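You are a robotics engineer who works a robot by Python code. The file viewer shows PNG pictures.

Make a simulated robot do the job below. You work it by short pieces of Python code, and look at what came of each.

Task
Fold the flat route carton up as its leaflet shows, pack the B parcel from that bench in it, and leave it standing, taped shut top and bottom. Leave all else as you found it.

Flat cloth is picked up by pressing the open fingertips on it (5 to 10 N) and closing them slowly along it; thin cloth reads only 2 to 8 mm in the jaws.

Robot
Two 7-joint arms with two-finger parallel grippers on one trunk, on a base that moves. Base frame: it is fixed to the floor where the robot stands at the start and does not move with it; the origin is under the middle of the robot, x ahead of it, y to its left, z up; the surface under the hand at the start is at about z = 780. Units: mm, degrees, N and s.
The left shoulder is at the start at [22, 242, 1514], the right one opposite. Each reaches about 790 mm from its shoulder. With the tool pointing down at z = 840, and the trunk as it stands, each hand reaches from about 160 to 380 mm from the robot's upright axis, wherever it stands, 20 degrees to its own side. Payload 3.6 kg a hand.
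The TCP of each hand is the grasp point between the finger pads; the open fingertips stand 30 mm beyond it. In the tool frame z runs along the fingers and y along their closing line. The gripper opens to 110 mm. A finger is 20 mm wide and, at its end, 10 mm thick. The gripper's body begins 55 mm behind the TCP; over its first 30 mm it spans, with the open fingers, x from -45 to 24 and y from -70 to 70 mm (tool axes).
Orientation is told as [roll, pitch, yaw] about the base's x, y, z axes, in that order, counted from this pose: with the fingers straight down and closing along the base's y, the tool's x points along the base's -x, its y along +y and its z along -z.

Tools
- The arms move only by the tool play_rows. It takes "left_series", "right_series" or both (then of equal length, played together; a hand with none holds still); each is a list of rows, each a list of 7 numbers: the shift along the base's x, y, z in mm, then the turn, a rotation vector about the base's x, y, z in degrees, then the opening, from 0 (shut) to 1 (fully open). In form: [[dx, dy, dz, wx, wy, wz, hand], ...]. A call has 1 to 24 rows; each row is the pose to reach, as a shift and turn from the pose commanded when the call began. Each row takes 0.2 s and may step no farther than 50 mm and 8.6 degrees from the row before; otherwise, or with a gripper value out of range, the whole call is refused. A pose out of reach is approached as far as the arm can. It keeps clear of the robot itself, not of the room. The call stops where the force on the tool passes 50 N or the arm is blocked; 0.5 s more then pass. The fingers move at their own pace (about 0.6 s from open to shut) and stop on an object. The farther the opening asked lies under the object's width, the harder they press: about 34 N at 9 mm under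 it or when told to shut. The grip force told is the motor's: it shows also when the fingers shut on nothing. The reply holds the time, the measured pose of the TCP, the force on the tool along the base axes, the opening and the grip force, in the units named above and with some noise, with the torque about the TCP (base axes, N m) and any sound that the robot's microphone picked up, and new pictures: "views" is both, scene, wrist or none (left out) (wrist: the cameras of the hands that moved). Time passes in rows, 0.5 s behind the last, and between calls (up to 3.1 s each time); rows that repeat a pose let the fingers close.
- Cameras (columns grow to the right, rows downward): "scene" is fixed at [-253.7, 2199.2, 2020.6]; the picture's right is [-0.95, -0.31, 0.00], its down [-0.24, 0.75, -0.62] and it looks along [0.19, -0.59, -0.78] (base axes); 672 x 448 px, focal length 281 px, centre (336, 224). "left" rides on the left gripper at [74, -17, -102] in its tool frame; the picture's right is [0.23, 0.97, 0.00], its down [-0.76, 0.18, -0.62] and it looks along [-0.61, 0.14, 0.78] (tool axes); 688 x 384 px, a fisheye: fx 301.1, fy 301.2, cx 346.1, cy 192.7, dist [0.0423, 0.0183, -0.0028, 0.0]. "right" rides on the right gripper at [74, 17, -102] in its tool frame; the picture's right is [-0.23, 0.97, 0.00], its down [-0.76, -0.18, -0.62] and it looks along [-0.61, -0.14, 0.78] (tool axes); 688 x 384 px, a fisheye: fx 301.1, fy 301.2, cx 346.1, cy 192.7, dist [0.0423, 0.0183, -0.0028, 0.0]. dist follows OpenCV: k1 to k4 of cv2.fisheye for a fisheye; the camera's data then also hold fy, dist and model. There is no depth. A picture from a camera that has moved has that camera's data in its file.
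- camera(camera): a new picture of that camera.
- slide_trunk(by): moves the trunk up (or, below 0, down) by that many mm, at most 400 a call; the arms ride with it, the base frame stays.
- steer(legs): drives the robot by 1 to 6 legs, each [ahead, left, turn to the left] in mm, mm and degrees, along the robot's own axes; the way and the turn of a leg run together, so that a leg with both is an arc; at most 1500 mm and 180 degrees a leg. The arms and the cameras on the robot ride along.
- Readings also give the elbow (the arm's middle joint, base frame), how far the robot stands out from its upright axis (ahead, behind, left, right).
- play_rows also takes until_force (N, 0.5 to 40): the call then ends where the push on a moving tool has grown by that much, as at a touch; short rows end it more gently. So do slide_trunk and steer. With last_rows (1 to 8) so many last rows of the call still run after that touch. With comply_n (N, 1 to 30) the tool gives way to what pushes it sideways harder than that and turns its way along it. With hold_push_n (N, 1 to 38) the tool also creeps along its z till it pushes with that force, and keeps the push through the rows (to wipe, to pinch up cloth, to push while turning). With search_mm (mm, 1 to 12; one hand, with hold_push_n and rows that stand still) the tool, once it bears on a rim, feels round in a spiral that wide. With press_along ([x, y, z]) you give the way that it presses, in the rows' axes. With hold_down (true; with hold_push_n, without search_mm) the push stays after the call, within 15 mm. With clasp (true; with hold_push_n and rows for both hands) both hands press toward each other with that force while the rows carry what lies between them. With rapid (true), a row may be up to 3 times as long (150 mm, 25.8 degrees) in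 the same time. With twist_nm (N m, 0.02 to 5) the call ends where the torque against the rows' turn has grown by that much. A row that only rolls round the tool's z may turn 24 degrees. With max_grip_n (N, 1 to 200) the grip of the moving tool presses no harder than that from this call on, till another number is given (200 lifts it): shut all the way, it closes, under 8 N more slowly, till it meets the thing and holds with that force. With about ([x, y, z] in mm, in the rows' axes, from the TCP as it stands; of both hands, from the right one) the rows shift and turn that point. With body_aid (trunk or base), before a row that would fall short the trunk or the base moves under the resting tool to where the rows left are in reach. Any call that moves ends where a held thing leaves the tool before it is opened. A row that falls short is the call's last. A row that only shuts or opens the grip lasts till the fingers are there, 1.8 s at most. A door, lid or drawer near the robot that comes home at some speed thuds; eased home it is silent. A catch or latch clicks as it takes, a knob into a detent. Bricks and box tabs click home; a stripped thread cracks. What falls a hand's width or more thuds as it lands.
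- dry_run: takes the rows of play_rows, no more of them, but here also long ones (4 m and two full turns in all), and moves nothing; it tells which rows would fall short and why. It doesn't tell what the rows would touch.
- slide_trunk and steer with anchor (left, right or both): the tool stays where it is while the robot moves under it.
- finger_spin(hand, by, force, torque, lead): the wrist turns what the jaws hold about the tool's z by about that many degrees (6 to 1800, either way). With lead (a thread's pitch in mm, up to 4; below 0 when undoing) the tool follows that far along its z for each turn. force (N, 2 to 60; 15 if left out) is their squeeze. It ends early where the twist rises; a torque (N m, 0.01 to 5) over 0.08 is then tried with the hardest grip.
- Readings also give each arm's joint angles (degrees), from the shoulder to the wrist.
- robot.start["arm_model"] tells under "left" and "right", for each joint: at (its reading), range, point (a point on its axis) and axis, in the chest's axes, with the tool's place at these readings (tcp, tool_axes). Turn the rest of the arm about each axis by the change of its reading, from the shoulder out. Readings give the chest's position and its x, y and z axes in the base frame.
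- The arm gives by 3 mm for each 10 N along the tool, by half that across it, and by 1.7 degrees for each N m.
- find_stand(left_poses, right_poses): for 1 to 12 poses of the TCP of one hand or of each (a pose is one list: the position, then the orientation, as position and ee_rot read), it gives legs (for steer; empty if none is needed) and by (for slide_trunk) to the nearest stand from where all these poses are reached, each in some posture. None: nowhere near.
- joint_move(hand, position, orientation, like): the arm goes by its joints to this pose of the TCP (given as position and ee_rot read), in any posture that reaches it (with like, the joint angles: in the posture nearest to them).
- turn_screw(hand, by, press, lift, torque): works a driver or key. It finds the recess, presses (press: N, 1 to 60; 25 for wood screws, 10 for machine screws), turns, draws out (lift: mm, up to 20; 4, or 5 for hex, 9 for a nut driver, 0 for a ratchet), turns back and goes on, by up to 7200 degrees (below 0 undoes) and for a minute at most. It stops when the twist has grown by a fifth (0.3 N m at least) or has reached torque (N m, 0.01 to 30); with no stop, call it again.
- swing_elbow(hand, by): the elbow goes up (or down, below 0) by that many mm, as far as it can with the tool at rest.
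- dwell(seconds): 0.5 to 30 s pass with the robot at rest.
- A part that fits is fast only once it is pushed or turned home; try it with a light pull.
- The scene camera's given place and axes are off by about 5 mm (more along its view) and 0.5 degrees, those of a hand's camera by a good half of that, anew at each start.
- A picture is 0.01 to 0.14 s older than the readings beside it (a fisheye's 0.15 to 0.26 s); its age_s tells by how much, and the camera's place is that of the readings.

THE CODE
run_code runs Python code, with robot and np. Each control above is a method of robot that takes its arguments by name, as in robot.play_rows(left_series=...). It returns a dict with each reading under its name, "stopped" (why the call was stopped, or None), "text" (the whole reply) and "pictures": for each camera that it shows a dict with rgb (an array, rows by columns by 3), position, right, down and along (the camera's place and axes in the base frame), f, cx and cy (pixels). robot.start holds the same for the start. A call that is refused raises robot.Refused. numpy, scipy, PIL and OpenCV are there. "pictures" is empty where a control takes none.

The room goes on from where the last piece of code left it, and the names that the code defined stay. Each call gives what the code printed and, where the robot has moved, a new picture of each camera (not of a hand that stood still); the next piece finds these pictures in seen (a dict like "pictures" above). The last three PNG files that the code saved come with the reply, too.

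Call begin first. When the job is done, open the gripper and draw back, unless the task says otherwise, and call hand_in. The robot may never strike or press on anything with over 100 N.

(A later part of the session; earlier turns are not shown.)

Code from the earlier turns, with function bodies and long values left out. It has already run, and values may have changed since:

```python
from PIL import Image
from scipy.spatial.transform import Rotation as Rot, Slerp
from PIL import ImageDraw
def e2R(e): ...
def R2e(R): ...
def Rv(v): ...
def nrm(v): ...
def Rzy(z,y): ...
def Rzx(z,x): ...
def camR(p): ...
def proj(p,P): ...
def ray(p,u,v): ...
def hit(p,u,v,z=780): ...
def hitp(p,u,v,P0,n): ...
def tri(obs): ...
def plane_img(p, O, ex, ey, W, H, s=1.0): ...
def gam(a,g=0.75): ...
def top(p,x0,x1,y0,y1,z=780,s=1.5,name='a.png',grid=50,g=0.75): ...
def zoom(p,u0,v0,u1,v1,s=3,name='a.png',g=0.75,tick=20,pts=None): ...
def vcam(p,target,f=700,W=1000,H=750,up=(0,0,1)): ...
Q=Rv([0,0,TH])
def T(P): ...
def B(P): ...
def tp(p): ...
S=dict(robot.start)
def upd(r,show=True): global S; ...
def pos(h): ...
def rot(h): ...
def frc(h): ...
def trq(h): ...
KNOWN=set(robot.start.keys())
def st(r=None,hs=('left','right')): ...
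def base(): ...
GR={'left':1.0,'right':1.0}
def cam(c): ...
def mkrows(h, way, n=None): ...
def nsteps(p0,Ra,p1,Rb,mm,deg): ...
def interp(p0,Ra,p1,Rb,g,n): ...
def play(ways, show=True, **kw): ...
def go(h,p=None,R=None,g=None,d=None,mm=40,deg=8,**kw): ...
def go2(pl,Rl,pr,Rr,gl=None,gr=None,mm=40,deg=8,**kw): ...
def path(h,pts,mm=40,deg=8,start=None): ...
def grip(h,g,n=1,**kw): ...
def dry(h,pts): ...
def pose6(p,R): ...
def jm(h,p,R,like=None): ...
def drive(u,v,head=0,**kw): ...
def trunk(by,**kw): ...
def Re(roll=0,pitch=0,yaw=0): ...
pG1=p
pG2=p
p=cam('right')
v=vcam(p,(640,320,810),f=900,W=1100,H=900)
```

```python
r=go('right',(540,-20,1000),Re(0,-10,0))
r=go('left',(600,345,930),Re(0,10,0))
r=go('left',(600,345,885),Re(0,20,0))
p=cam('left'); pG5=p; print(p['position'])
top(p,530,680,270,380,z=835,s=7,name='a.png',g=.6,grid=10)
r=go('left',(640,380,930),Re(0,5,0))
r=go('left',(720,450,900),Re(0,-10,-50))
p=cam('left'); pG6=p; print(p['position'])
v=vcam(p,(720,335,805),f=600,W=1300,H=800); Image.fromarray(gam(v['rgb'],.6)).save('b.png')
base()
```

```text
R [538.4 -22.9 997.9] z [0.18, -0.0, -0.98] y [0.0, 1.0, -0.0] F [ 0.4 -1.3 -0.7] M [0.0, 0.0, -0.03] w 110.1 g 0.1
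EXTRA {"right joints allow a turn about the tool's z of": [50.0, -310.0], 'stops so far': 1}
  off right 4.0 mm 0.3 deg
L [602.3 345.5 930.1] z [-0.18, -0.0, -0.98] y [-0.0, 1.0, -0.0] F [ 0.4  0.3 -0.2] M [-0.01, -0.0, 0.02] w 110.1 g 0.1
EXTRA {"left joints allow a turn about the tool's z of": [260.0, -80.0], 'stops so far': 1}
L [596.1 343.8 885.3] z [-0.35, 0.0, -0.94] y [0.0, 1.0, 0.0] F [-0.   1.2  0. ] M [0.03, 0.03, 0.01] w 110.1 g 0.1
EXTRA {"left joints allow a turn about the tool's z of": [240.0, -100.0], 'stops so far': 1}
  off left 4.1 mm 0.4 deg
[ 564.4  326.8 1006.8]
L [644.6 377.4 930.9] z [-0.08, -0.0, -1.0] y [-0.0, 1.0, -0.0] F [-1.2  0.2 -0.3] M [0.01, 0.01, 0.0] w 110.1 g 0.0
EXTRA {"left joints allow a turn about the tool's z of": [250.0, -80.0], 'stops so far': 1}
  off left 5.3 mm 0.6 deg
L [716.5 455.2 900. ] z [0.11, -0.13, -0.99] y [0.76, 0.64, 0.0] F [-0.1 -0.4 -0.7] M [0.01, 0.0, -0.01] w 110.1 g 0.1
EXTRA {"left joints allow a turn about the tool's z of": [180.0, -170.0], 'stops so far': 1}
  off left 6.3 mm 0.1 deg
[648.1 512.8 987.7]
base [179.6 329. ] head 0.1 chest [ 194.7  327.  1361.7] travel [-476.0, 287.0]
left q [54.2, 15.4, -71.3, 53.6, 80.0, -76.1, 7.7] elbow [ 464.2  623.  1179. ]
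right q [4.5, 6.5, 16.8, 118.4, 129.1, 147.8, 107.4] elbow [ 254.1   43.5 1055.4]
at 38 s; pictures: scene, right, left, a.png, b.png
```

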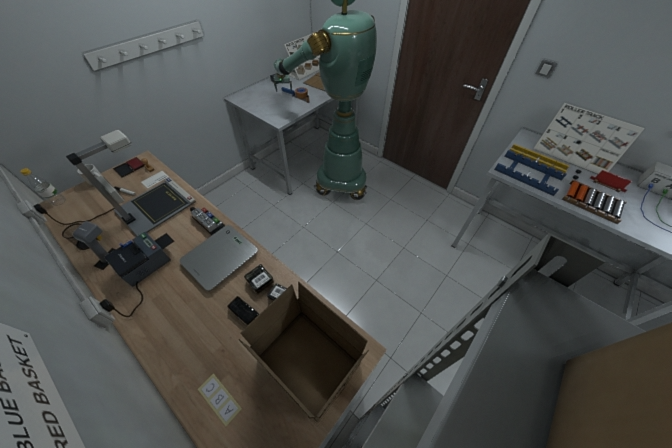

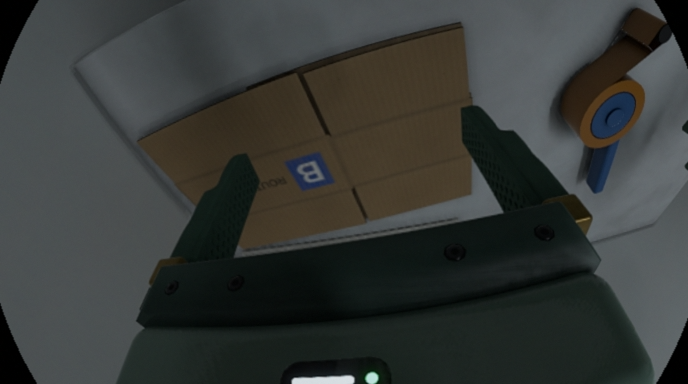

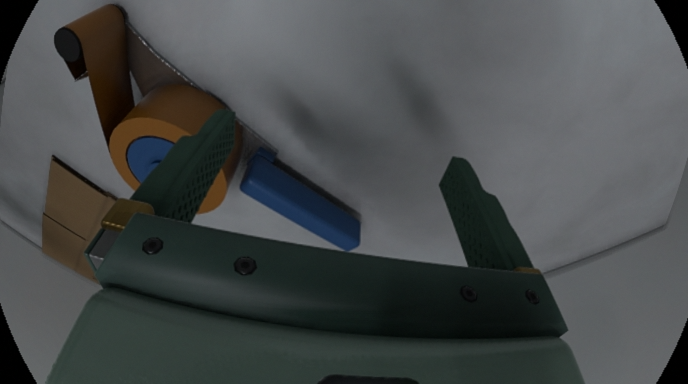

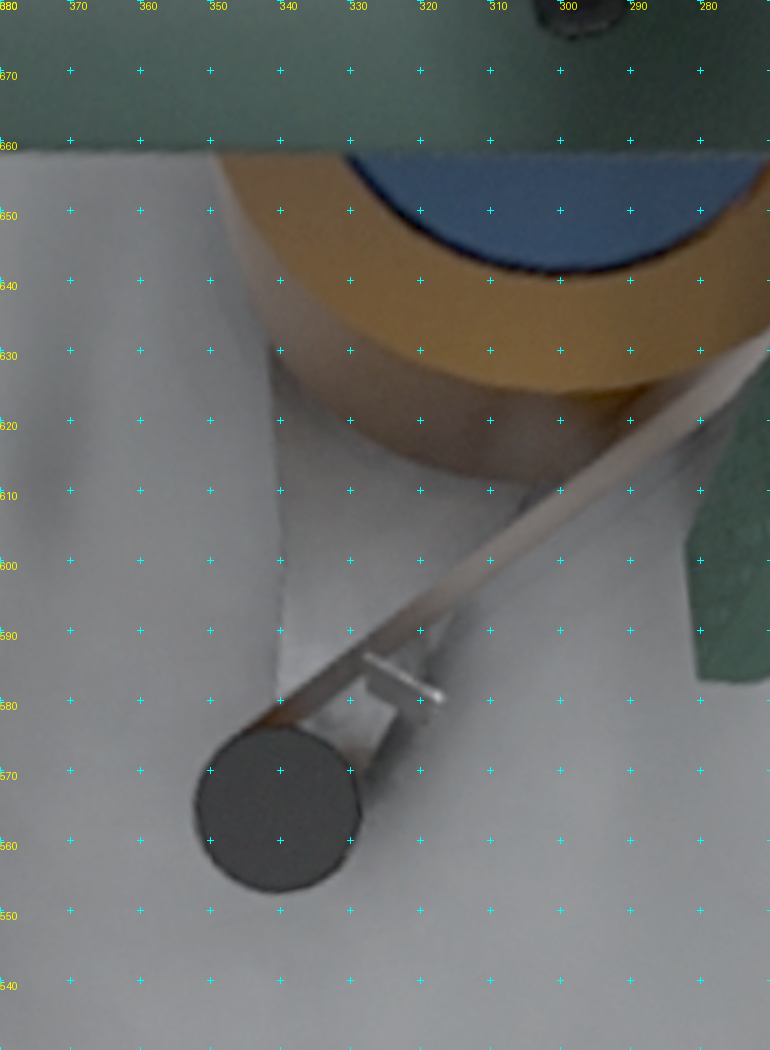

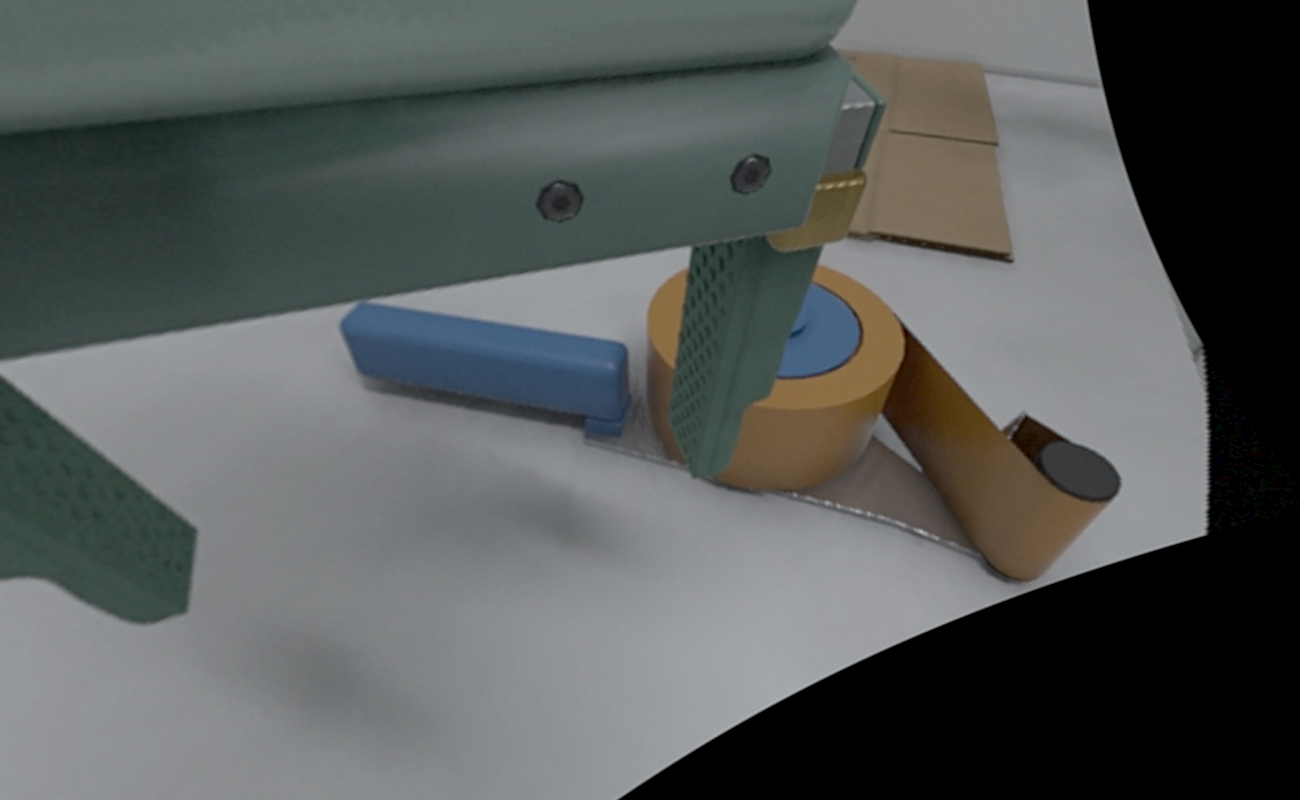

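```python
r=go('left',(620,520,1020),Re(0,0,0))
r=drive(20,330,0)
r=go('right',(420,-70,950),Re(0,-40,0))
r=go('right',(480,-80,850),Re(0,-55,0))
base()
p=cam('right'); pC4=p; print(p['position'])
v=vcam(p,(570,-90,785),f=800,W=1500,H=500); Image.fromarray(gam(v['rgb'],.6)).save('a.png')
# front edge plane
e=nrm([31,-432,0]); O=np.array([556,110,0])-e*20+[0,0,830]
im=plane_img(p,O,e,[0,0,-1],480,80,3); Image.fromarray(gam(im,.6)).save('b.png')
```

```text
L [ 623.3  520.6 1019.1] z [0.0, 0.0, -1.0] y [-0.0, 1.0, 0.0] F [ 0.3 -0.3  0.3] M [0.03, -0.04, -0.01] w 110.1 g 0.1
EXTRA {"left joints allow a turn about the tool's z of": [260.0, -80.0], 'stops so far': 1}
  off left 3.4 mm 0.2 deg
L [ 464.3  521.1 1017.4] z [0.0, 0.0, -1.0] y [0.0, 1.0, 0.0] F [ 0.2  1.1 -0.4] M [-0.04, -0.01, 0.0] w 110.1 g 0.1
R [378.  -24.2 996.5] z [0.18, -0.0, -0.98] y [0.01, 1.0, -0.0] F [ 0.6 -0.1 -0.5] M [-0.02, 0.01, 0.01] w 110.1 g 0.1
EXTRA {'stops so far': 1}
base [ 21.7 332.1] head -0.7 chest [  34.8  330.  1364.1] travel [-477.0, 286.0]
left q [60.9, 39.3, -75.6, 97.9, 99.0, -105.7, 89.8] elbow [ 282.3  744.6 1237.7]
right q [4.4, 5.9, 17.2, 118.5, 129.3, 147.0, 107.4] elbow [  88.7   47.4 1055.8]
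R [408.8 -58.2 960.6] z [0.55, -0.0, -0.84] y [0.0, 1.0, -0.0] F [-0.1  0.2 -0.4] M [-0.01, -0.03, -0.03] w 110.1 g 0.2
EXTRA {'right hand out of reach, approached as far as the arm can': "row 4 (row 4: the arm would meet the robot's body; short by 17.0 mm and 7.0 degrees)", "right joints allow a turn about the tool's z of": [0.0, -290.0], 'stops so far': 1}
  off right 19.4 mm 6.8 deg
R [410.2 -58.3 961.8] z [0.55, -0.0, -0.84] y [0.0, 1.0, -0.0] F [ 0.4 -0.1 -0.3] M [0.04, 0.02, -0.01] w 110.1 g 0.1
EXTRA {'right hand out of reach, approached as far as the arm can': "row 1 (row 1: the arm would meet the robot's body; short by 33.0 mm and 5.0 degrees)", "right joints allow a turn about the tool's z of": [0.0, -290.0], 'stops so far': 1}
  off right 133.6 mm 21.8 deg
base [ 21.8 332.1] head -0.7 chest [  33.6  328.9 1363.7] travel [-477.0, 286.0]
left q [60.9, 39.3, -75.6, 97.9, 99.1, -105.8, 89.9] elbow [ 282.3  744.6 1237.7]
right q [1.7, -5.8, 33.1, 113.2, 163.4, 98.4, 116.5] elbow [  74.4  102.7 1050.5]
[ 293.1  -41.  1006. ]
at 44 s; pictures: scene, right, left, a.png, b.png
```

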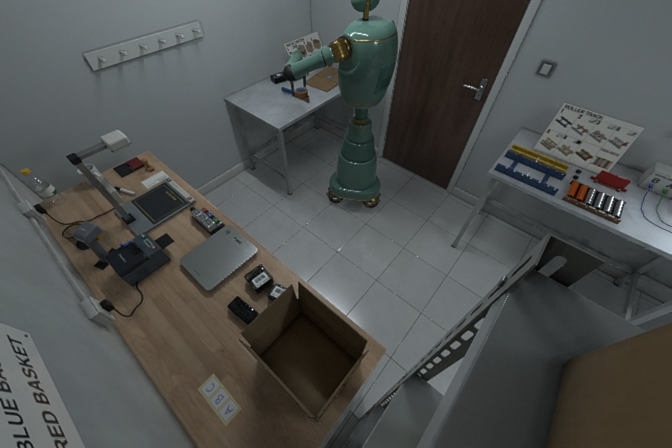

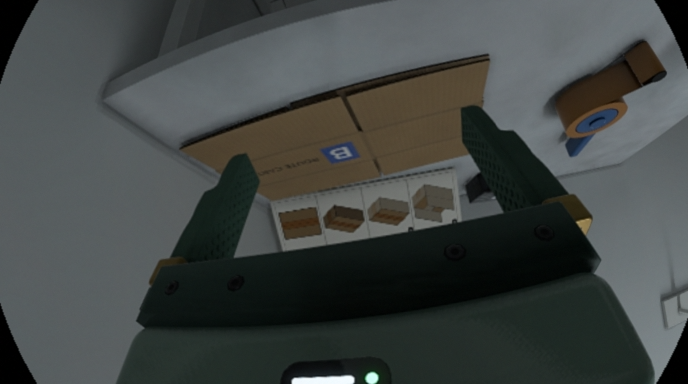

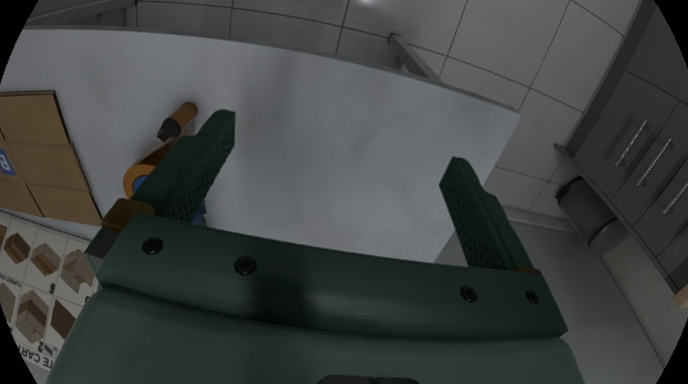

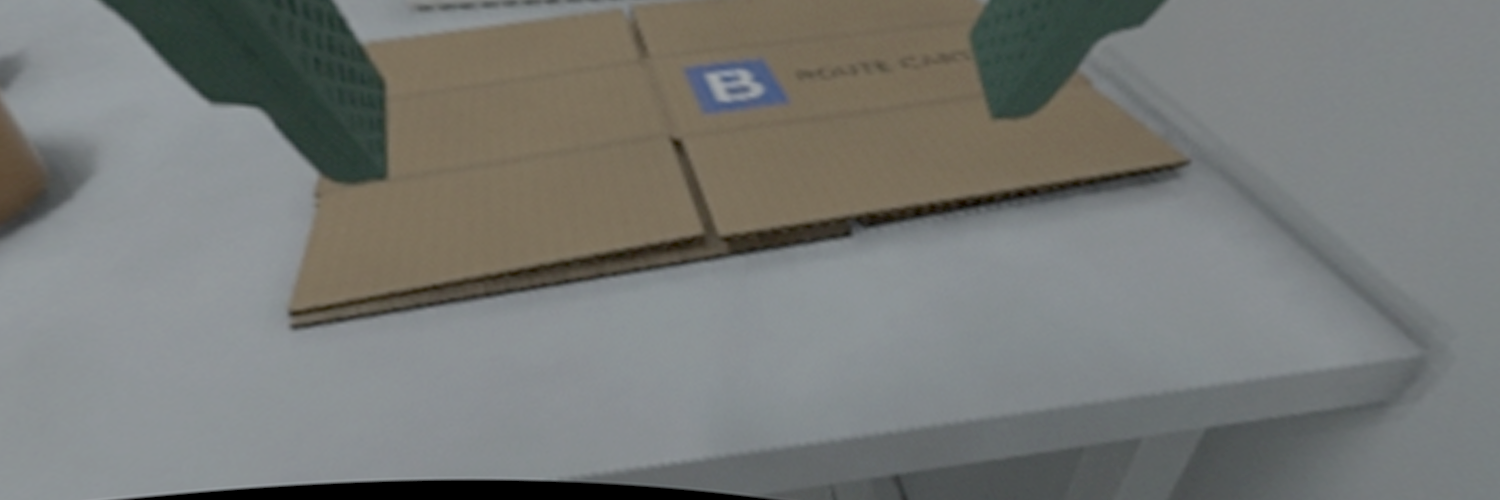

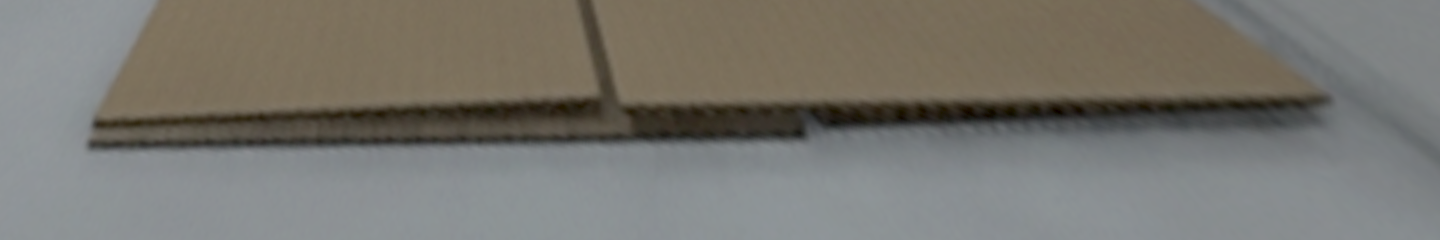

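```python
from scipy.optimize import least_squares
AM=robot.start['arm_model']
def fk_chest(h,q):
    m=AM[h];R=np.eye(3);t=np.zeros(3);pts=[]
    for i in range(7):
        a=np.array(m['axis'][i]);p=np.array(m['point'][i]);pts.append(R@p+t)
        Ri=Rv(nrm(a)*(q[i]-m['at'][i])); t=t+R@(p-Ri@p); R=R@Ri
    return R@np.array(m['tcp'])+t,R@np.array(m['tool_axes']).T,pts
def chest(): return T(S['chest position']),Q.T@np.array(S['chest axes']).T
def fk(h,q,ch=None):
    c,C=chest() if ch is None else ch; p,R,pts=fk_chest(h,q); return c+C@p,C@R,[c+C@x for x in pts]
for h in('left','right'):
    p,R,pts=fk(h,S[h+'_joint angles']); print(h,p-pos(h),np.degrees(Rot.from_matrix(R@rot(h).T).magnitude()).round(2),pts[3],T(S[h+'_elbow']))
def ik(h,p,R,q0=None,ch=None,wq=0.02):
    q0=np.array(S[h+'_joint angles'] if q0 is None else q0,float); rg=np.array(AM[h]['range'])
    def f(q):
        pp,RR,_=fk(h,q,ch); return np.r_[pp-p,5*Rot.from_matrix(RR@R.T).as_rotvec(degrees=True),wq*(q-q0)]
    s=least_squares(f,np.clip(q0,rg[:,0]+3,rg[:,1]-3),bounds=(rg[:,0]+2,rg[:,1]-2),max_nfev=60)
    return s.x,np.linalg.norm(s.fun[:6])
def box_edges(c,R,hs):
    import itertools
    E=[]
    for ax in range(3):
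        o=[i for i in range(3) if i!=ax]
        for s1,s2 in itertools.product((-1,1),(-1,1)):
            a=np.zeros(3);a[o[0]]=s1*hs[o[0]];a[o[1]]=s2*hs[o[1]];b=a.copy();a[ax]=-hs[ax];b[ax]=hs[ax]
            E.append((np.array(c)+R@a,np.array(c)+R@b))
    return E
def circ(c,e1,e2,r,n=24):
    P=[np.array(c)+r*(np.cos(t)*np.array(e1)+np.sin(t)*np.array(e2)) for t in np.linspace(0,2*np.pi,n+1)]
    return list(zip(P[:-1],P[1:]))
def overlay(v,E,name='a.png',g=.6,col=(255,0,0)):
    im=Image.fromarray(gam(v['rgb'],g));d=ImageDraw.Draw(im)
    for a,b in E:
        P=np.linspace(a,b,8)
        if ((P-v['position'])@v['along']).min()<5: continue
        d.line([tuple(x) for x in proj(v,P)],fill=col)
    if name: im.save(name)
    return im
# gun model: origin roller centre (mid width), axes a,b,c
def gunE(O,G,hb=27.6):
    a,b,c=G.T;E=[]
    for s in(-25,25): E+=circ(O+c*s,a,b,12)
    for s in(-24,24): E+=circ(O+a*105+b*58.5+c*s,a,b,53,48)
    E+=box_edges(O+a*222+b*hb,G,(68,10,16))
    E.append((O+a*11.5+b*26.2-c*25,O+a*11.5+b*26.2+c*25))
    return E
a_=nrm([135,22,0]);c_=np.array([0,0,-1.]);G0=np.c_[a_,np.cross(c_,a_),c_];O0=np.array([564.5,340.5,808.])
ims=[]
for p in(pG1,pG6,pG2):
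    v=vcam(p,(740,335,805),f=800,W=1400,H=800,up=(0,-1,0.5) if p is not pG6 else (0,0,1)); ims.append(overlay(v,gunE(O0,G0),None))
ims[0].save('a.png');ims[1].save('b.png');ims[2].save('c.png')
```

```text
left [-1.8 -0.4  1.7] 0.04 [ 281.4  745.  1235.3] [ 282.3  744.6 1237.7]
right [-1.2  0.3 -0.2] 0.13 [  74.2  102.9 1051.1] [  74.4  102.7 1050.5]
at 44 s; pictures: a.png, b.png, c.png
```

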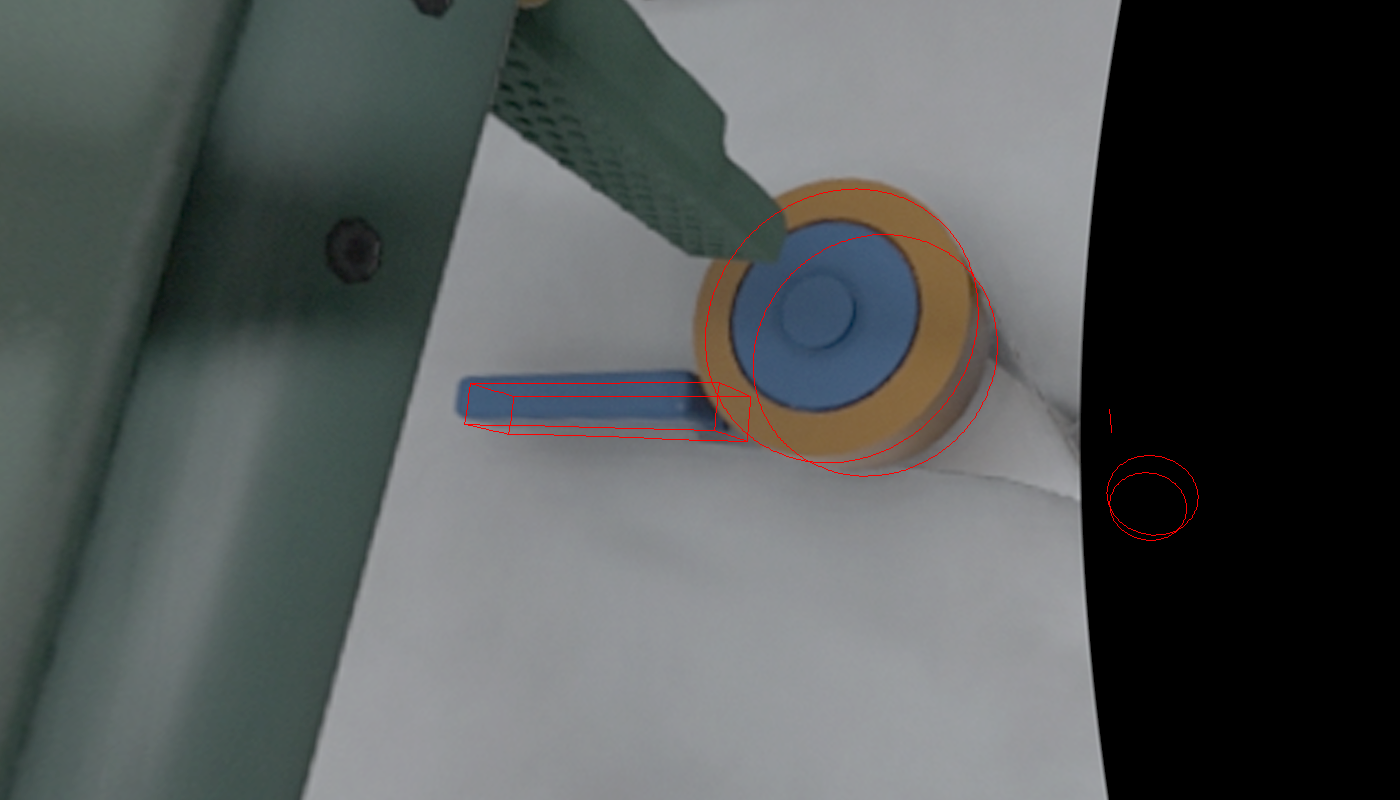

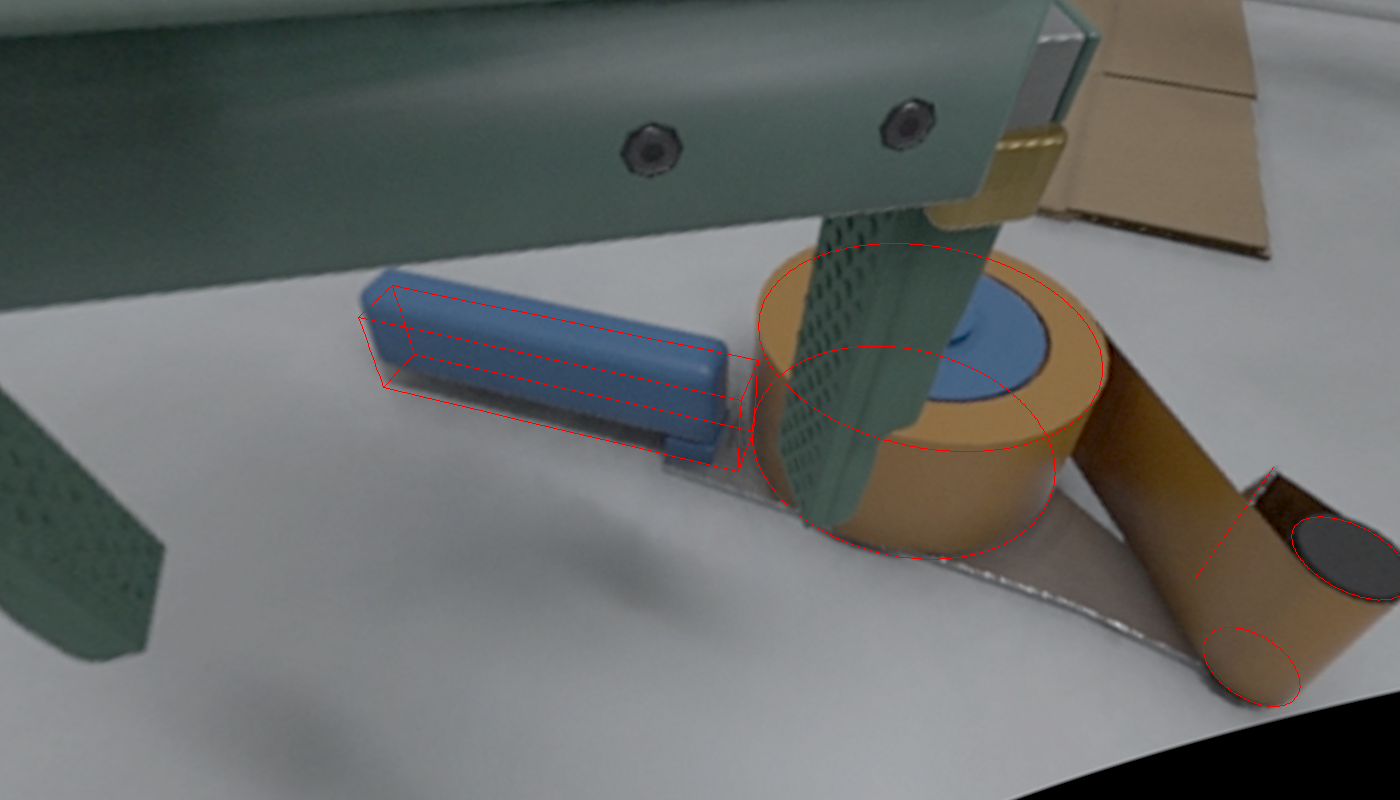

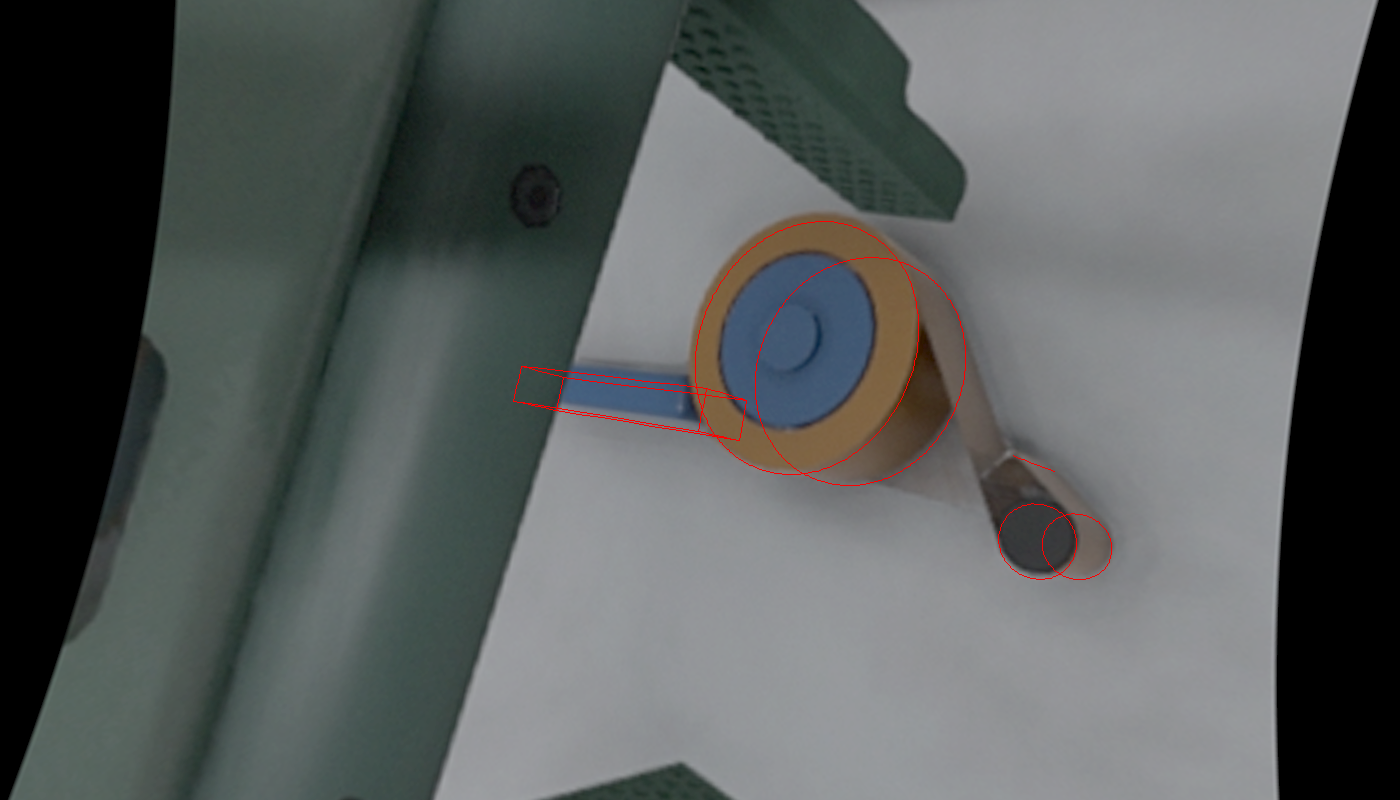

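```python
p=cam('scene')
x,y,h=S['robot x, y, heading']; c=T([x,y,0])
d=nrm(np.r_[(c-p['position'])[:2],0]); e=np.array([d[1],-d[0],0])
im=Image.fromarray(gam(plane_img(p,c-e*600+[0,0,1700],e,[0,0,-1],1200,1700,.6),.6)); dr=ImageDraw.Draw(im)
for z in range(0,1700,100):
    dr.text((0,(1700-z)*.6-5),str(z),fill=(255,255,0))
    for t in range(-500,600,100): dr.point([((600+t)*.6+i,(1700-z)*.6+j) for i in(0,1) for j in (0,1)],fill=(255,0,0))
im.save('a.png')
```

```text
at 44 s; pictures: a.png
```

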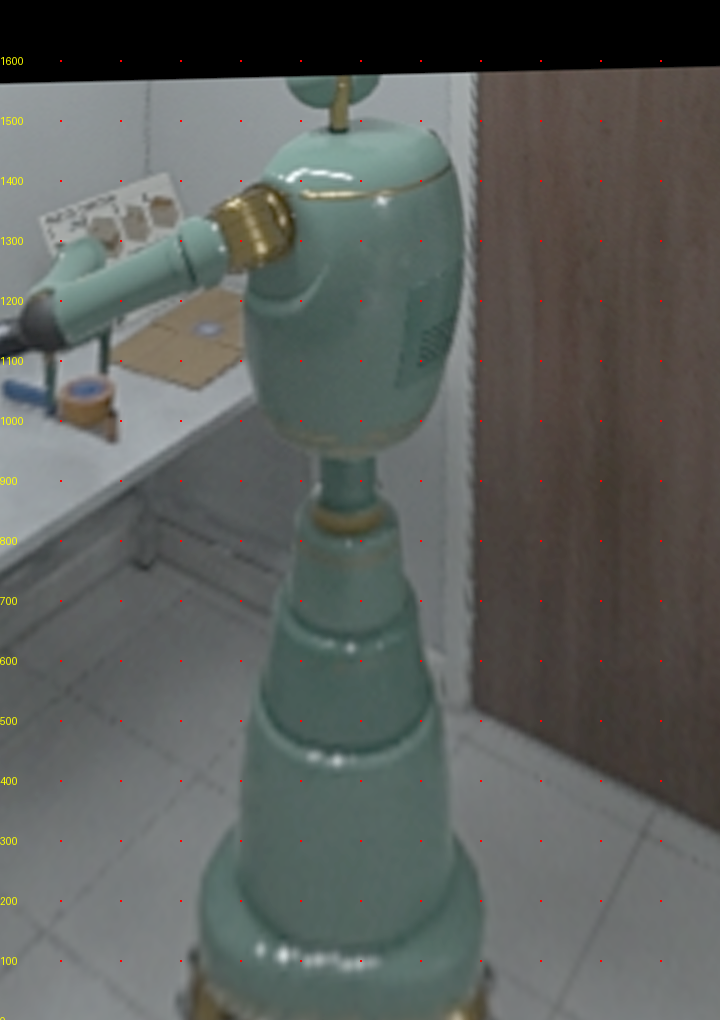

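```python
r=go('right',(400,30,1020),Re(0,-10,0))
r=drive(290,300,0)
r=trunk(-50)
GUN0=(O0.copy(),G0.copy())
Hg=O0+G0@[183,31.5,0]; print(Hg)
r=go('left',(Hg[0],Hg[1],920),Re(0,0,9.3),g=0.55)
p=cam('left')
def gunE(O,G,hb=31.5):
    a,b,c=G.T;E=[]
    for s in(-25,25): E+=circ(O+c*s,a,b,12)
    for s in(-24,24): E+=circ(O+a*107+b*60+c*s,a,b,53,48)
    E+=box_edges(O+a*228+b*hb-c*3,G,(63,10,15))
    E.append((O+a*11.5+b*26.2-c*25,O+a*11.5+b*26.2+c*25))
    return E
overlay(vcam(p,(760,340,815),f=700,W=1000,H=900,up=(1,0,0)),gunE(O0,G0))
base()
```

```text
R [ 401.6   31.5 1019.5] z [0.18, -0.0, -0.98] y [0.0, 1.0, -0.0] F [ 0.4 -0.2 -0.5] M [-0.04, -0.02, -0.03] w 110.1 g 0.0
EXTRA {"right joints allow a turn about the tool's z of": [70.0, -320.0], 'stops so far': 1}
L [ 722.2  497.4 1018.6] z [-0.0, 0.0, -1.0] y [-0.01, 1.0, 0.0] F [-0.4 -0.7  0.7] M [-0.03, -0.0, 0.04] w 110.1 g 0.0
R [ 666.4    6.6 1020. ] z [0.18, 0.0, -0.98] y [-0.02, 1.0, 0.0] F [0.1 0.4 0.8] M [-0.01, 0.02, 0.02] w 110.1 g 0.0
EXTRA {'stops so far': 1}
base [285.9 300.8] head 0.6 chest [ 295.9  299.4 1363.7] travel [-477.0, 286.0]
left q [60.9, 39.3, -75.6, 97.9, 99.0, -105.7, 89.9] elbow [ 539.4  717.7 1234.1]
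right q [8.6, 11.6, 3.0, 118.8, 127.6, 154.3, 117.5] elbow [ 382.1   -4.3 1062.5]
L [722.9 499.1 969.2] z [0.0, 0.0, -1.0] y [-0.01, 1.0, 0.0] F [-0.6 -0.3  0. ] M [-0.0, 0.01, -0.02] w 110.1 g 0.0
R [668.6   7.2 970.5] z [0.18, 0.0, -0.98] y [-0.02, 1.0, 0.0] F [-0.1 -0.2  0.2] M [-0.03, 0.04, 0.02] w 110.1 g 0.2
EXTRA {'stops so far': 1}
base [285.7 300.8] head 0.6 chest [ 304.9  299.3 1316.8] travel [-427.0, 336.0]
left q [66.5, 40.8, -82.5, 99.7, 99.3, -100.5, 90.1] elbow [ 549.9  726.1 1203.2]
right q [8.4, 11.5, 3.4, 120.2, 127.9, 154.0, 117.7] elbow [ 382.    -5.3 1011.9]
[750.2 338.8 808. ]
L [746.9 337.7 917.5] z [-0.01, 0.0, -1.0] y [-0.16, 0.99, 0.01] F [-0.1 -0.  -0.8] M [-0.01, 0.01, -0.04] w 60.4 g 0.1
EXTRA {"left joints allow a turn about the tool's z of": [270.0, -70.0], 'stops so far': 1}
  off left 4.3 mm 0.5 deg
base [285.8 300.7] head 0.6 chest [ 305.6  299.  1316.7] travel [-427.0, 336.0]
left q [64.7, 11.2, -85.8, 73.5, 93.2, -97.3, 101.9] elbow [ 596.2  576.  1169.2]
right q [8.4, 11.5, 3.3, 120.1, 127.9, 153.9, 117.7] elbow [ 382.    -5.3 1011.9]
at 51 s; pictures: scene, right, left, a.png
```

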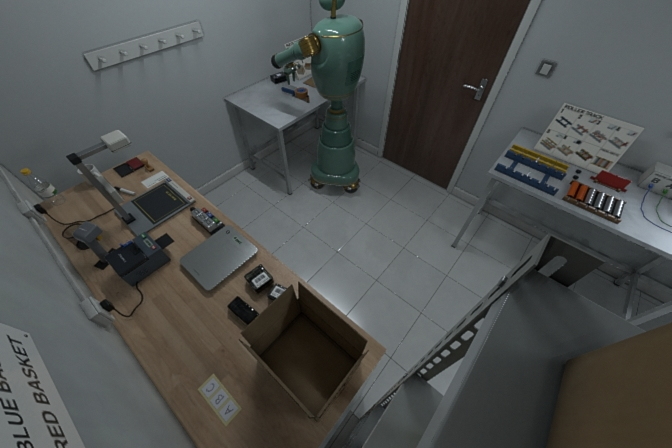

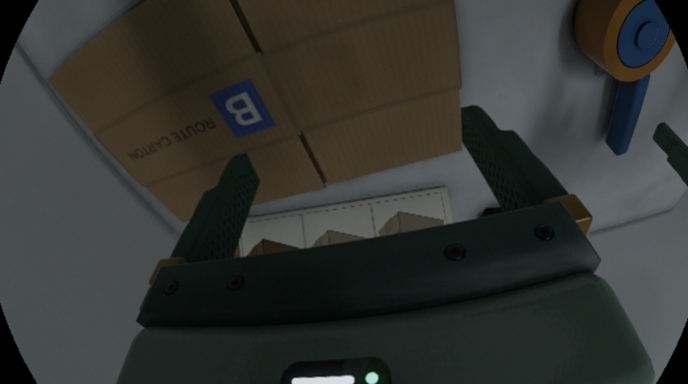

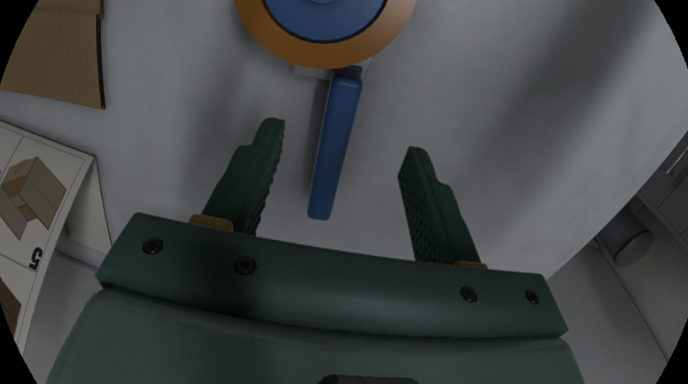

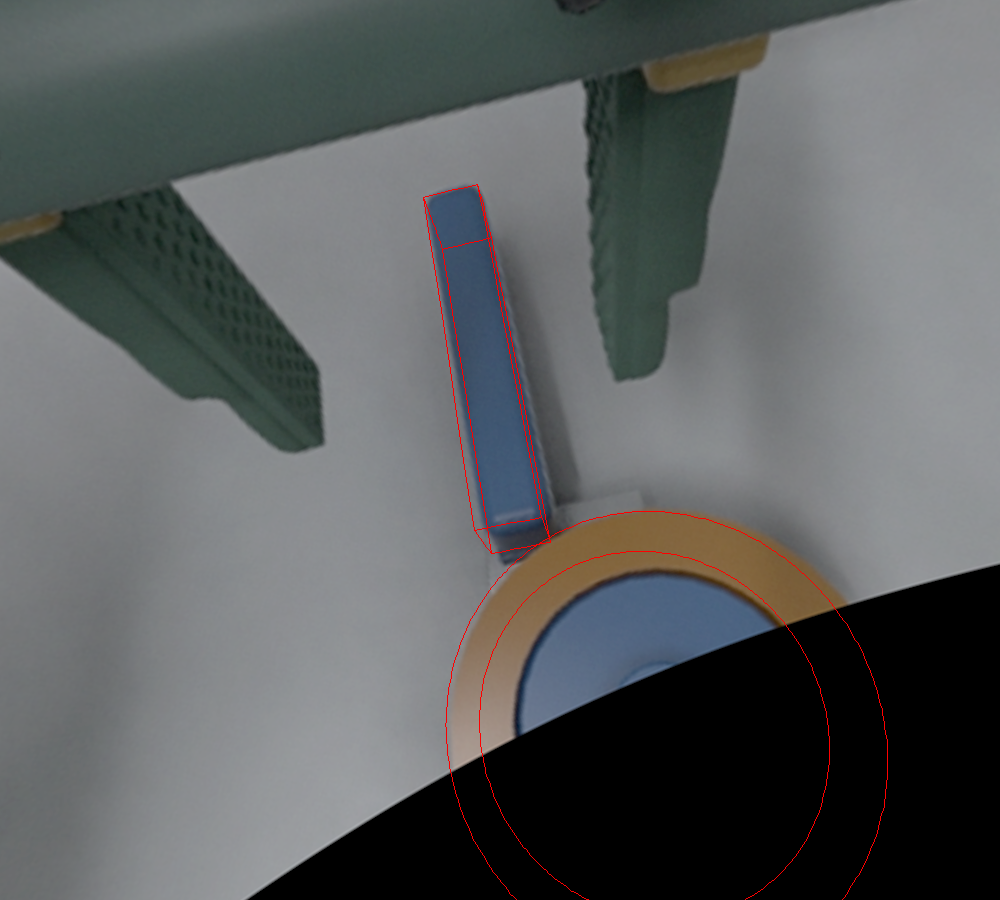

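```python
CMD={}
def sync(hs=('left','right')):
    for h in hs: CMD[h]=(pos(h),rot(h))
def wait(s=0.5,show=False):
    r=robot.dwell(seconds=s); upd(r,False)
    if show: st(r)
    return r
def cp(h): return CMD[h][0].copy()
def cR(h): return CMD[h][1].copy()
def st(r=None,hs=('left','right')):
    for h in hs:
        R=rot(h)
        print(h[0].upper(),pos(h),'z',np.round(R[:,2],2).tolist(),'y',np.round(R[:,1],2).tolist(),'F',frc(h),'M',np.round(trq(h),2).tolist(),'w',S[h+'_grip_width'],'g',S[h+'_grip_force'])
    if r is not None:
        if r.get('stopped'): print('STOPPED:',r['stopped'])
        ex={k:v for k,v in r.items() if k not in KNOWN and 'joints allow' not in k and k!='stops so far' and not k.startswith('stopped in')}
        if ex: print('EXTRA',ex)
class Halt(Exception): pass
def play(ways,show=True,ok=False,**kw):
    n=len(next(iter(ways.values())));i=0;bad=False
    while i<n:
        a={}
        for h,w in ways.items():
            p0,Rr=CMD[h]
            a[h+'_series']=[[float(x) for x in list(B(np.array(p)-p0))+list(B(Rot.from_matrix(R@Rr.T).as_rotvec(degrees=True)))+[g]] for p,R,g in w[i:i+24]]
        r=robot.play_rows(**a,**kw); upd(r,False)
        for h,w in ways.items():
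            last=w[i:i+24][-1]; CMD[h]=(np.array(last[0],float),last[1]); GR[h]=last[2]
        i+=24
        short=any('out of reach' in k for k in r)
        if r['stopped'] or short or 'hold_push_n' in kw or 'comply_n' in kw:
            sync(tuple(ways))
            if r['stopped'] or short: bad=True; break
    extra=[k for k in r if k not in KNOWN and 'joints allow' not in k and k!='stops so far']
    if show or bad or extra:
        st(r,tuple(ways))
        for h,w in ways.items():
            e=pos(h)-w[-1][0]; ea=np.degrees(Rot.from_matrix(rot(h)@w[-1][1].T).magnitude())
            if np.linalg.norm(e)>3 or ea>2: print('  off',h,e,'mm',round(ea,1),'deg')
    if bad and not ok and 'until_force' not in kw: raise Halt('move ended short')
    return r
def go(h,p=None,R=None,g=None,d=None,mm=40,deg=8,**kw):
    p0,Ra=CMD[h]
    p1=p0.copy() if p is None else np.array(p,float)
    if d is not None: p1=p1+np.array(d,float)
    Rb=Ra if R is None else R
    g=GR[h] if g is None else g
    return play({h:interp(p0,Ra,p1,Rb,g,nsteps(p0,Ra,p1,Rb,mm,deg))},**kw)
def go2(pl,Rl,pr,Rr,gl=None,gr=None,mm=40,deg=8,**kw):
    A={}
    for h,p,R,g in(('left',pl,Rl,gl),('right',pr,Rr,gr)):
        A[h]=(cp(h),cR(h),cp(h) if p is None else np.array(p,float),cR(h) if R is None else R,GR[h] if g is None else g)
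    n=max(nsteps(*a[:4],mm,deg) for a in A.values())
    return play({h:interp(*a,n) for h,a in A.items()},**kw)
def path(h,pts,mm=40,deg=8,start=None):
    p0,Ra=CMD[h] if start is None else start; g=GR[h];w=[]
    for t in pts:
        p1=np.array(t[0],float);Rb=Ra if len(t)<2 or t[1] is None else t[1]; g=g if len(t)<3 else t[2]
        w+=interp(p0,Ra,p1,Rb,g,nsteps(p0,Ra,p1,Rb,mm,deg));p0,Ra=p1,Rb
    return w
def grip(h,g,n=1,**kw): return play({h:[(cp(h),cR(h),g)]*n},**kw)
def settle(hs=('left','right'),fix=True):
    # in free air: measure, and take out the rest error
    wait(0.5)
    if isinstance(hs,str): hs=(hs,)
    tg={h:CMD[h] for h in hs}; print('err',{h:pos(h)-tg[h][0] for h in hs}); sync(hs)
    if fix: play({h:[(tg[h][0],tg[h][1],GR[h])] for h in hs},show=False); wait(0.5)
_drive=drive;_trunk=trunk;_jm=jm
def drive(*a,**k): r=_drive(*a,**k); wait(); sync(); return r
def trunk(*a,**k): r=_trunk(*a,**k); wait(); sync(); return r
def jm(h,*a,**k): r=_jm(h,*a,**k); wait(); sync((h,)); return r
wait();sync()
r=go('left',(Hg[0]+1,Hg[1]-.5,860),Re(0,0,9.3),g=0.4); settle('left')
r=go('left',d=(0,0,-38),mm=15,until_force=8)
r=grip('left',0); wait(1,True)
GRASP0=(pos('left'),rot('left'))
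r=go('left',d=(0,0,20),mm=8); wait(1,True)
p=cam('right')
overlay(vcam(p,(700,340,815),f=900,W=1200,H=700),gunE(O0+[0,0,20],G0))
```

```text
L [751.6 336.6 859.2] z [0.0, 0.0, -1.0] y [-0.16, 0.99, 0.0] F [-0.2  0.  -0.4] M [-0.0, 0.01, 0.04] w 44.6 g 0.1
err {'left': array([ 0.4, -2. , -0.7])}
L [754.9 339.1 824.6] z [-0.0, -0.0, -1.0] y [-0.16, 0.99, -0.0] F [ 0.9  0.  -0.5] M [0.0, -0.03, 0.0] w 44.6 g 0.1
  off left [3.7 0.8 2.6] mm 0.3 deg
L [755.  339.1 824.2] z [-0.0, -0.0, -1.0] y [-0.17, 0.99, -0.0] F [-1.6  0.7  0. ] M [0.04, -0.04, 0.06] w 21.6 g 34.1
EXTRA {'left_mean force': [-0.4, -0.02, 0.34], 'right_mean force': [0.02, 0.18, -0.01]}
  off left [3.8 0.8 2.2] mm 0.3 deg
L [755.2 339.1 824.2] z [-0.0, -0.0, -1.0] y [-0.16, 0.99, -0.0] F [-1.1 -1.2  0.7] M [0.04, 0.08, -0.01] w 21.6 g 33.7
R [668.3   6.9 969.4] z [0.18, 0.0, -0.98] y [-0.02, 1.0, 0.0] F [-0.   0.5 -0.7] M [-0.01, -0.04, 0.0] w 110.1 g 0.0
EXTRA {'left_mean force': [-1.13, 0.2, 0.82], 'right_mean force': [-0.17, 0.19, 0.33]}
L [754.7 340.6 845.4] z [-0.0, -0.0, -1.0] y [-0.16, 0.99, -0.0] F [ 0.5  0.4 -4.1] M [0.13, -0.28, 0.03] w 21.6 g 34.2
  off left [3.5 2.3 3.4] mm 0.3 deg
L [754.6 340.6 845.4] z [-0.0, -0.0, -1.0] y [-0.16, 0.99, -0.0] F [-0.2 -0.1 -3.8] M [0.15, -0.28, 0.01] w 21.6 g 34.3
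R [668.7   6.9 969.3] z [0.18, 0.0, -0.98] y [-0.02, 1.0, 0.0] F [ 0.5 -0.3 -0.3] M [0.01, 0.0, -0.01] w 110.1 g 0.1
EXTRA {'left_mean force': [-0.1, 0.14, -4.14], 'right_mean force': [0.15, -0.14, -0.34]}
at 60 s; pictures: scene, left, a.png
```

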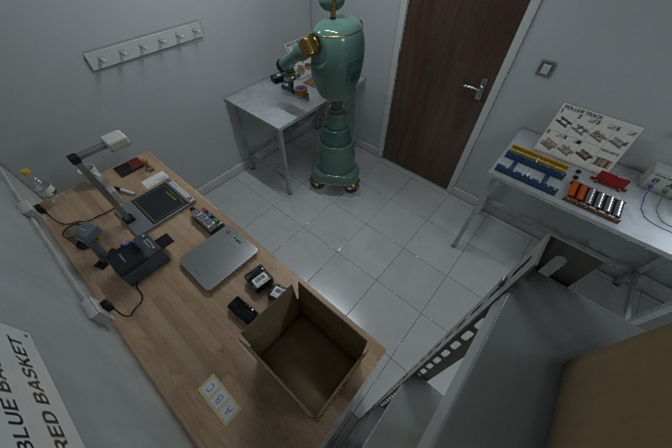

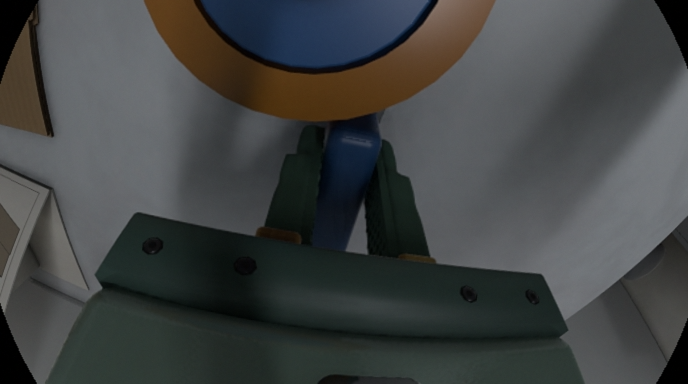

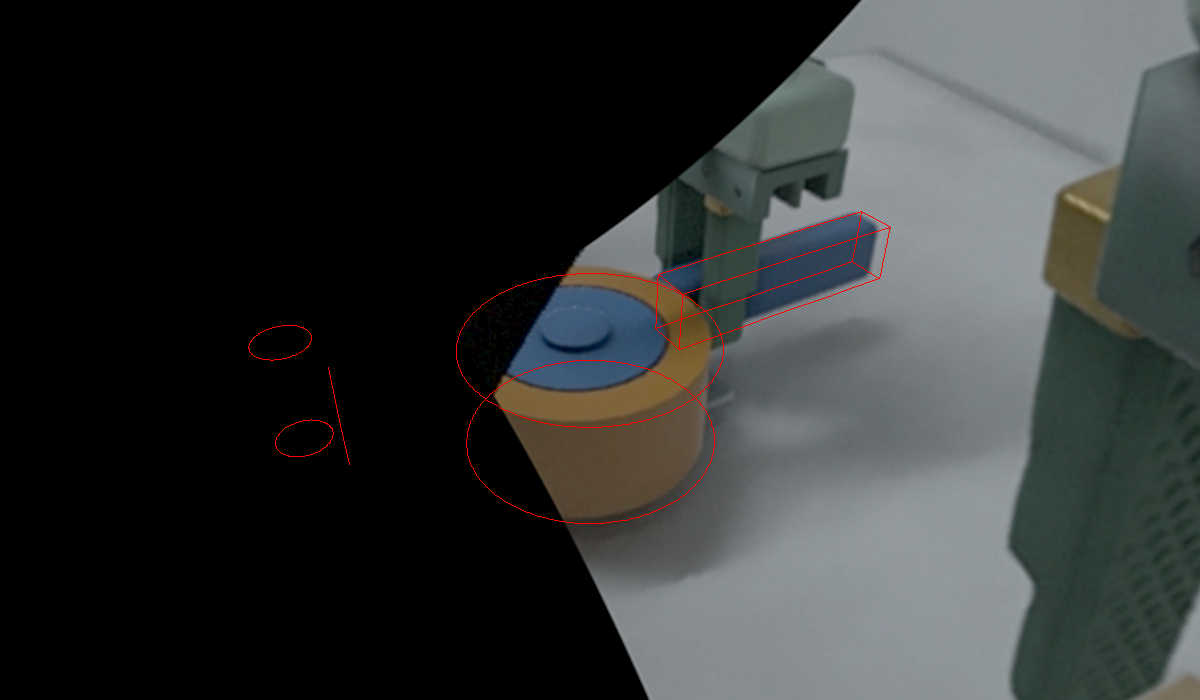

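```python
r=go('left',(690,620,850),Re(0,0,90),mm=25,deg=6); base()
wait(); print(pos('left'))
r=go('left',d=(0,0,-(pos('left')[2]-GRASP0[0][2])+1),mm=6); wait(1,True)
```

```text
L [692.4 620.6 853. ] z [-0.0, -0.01, -1.0] y [-1.0, 0.01, 0.0] F [-1.4  0.1 -4.4] M [0.3, 0.09, 0.03] w 21.6 g 34.2
  off left [2.4 0.6 3. ] mm 0.6 deg
base [285.7 300.8] head 0.6 chest [ 304.4  299.5 1314.7] travel [-427.0, 336.0]
left q [50.9, 52.4, -80.6, 90.5, 85.5, -78.0, 152.7] elbow [ 479.3  771.9 1171.3]
right q [8.5, 12.0, 3.0, 120.4, 127.8, 154.8, 117.7] elbow [ 380.6   -7.3 1010.9]
[692.4 620.6 853.3]
L [693.9 622.2 825.2] z [-0.0, -0.01, -1.0] y [-1.0, 0.01, 0.0] F [ 0.1 -0.2 -4.1] M [0.3, 0.1, 0.03] w 21.6 g 34.2
  off left [3.9 2.2 3.3] mm 0.4 deg
L [693.8 622.1 825.2] z [0.0, -0.01, -1.0] y [-1.0, 0.01, -0.0] F [ 0.3  0.3 -3.6] M [0.25, 0.12, 0.02] w 21.6 g 34.4
R [668.6   7.1 969.3] z [0.18, 0.0, -0.98] y [-0.02, 1.0, 0.0] F [ 0.6 -0.7  1.1] M [0.01, -0.03, 0.01] w 110.1 g 0.0
EXTRA {'left_mean force': [0.12, 0.07, -4.04], 'right_mean force': [-0.22, 0.09, -0.33]}
at 67 s; pictures: scene, left
```

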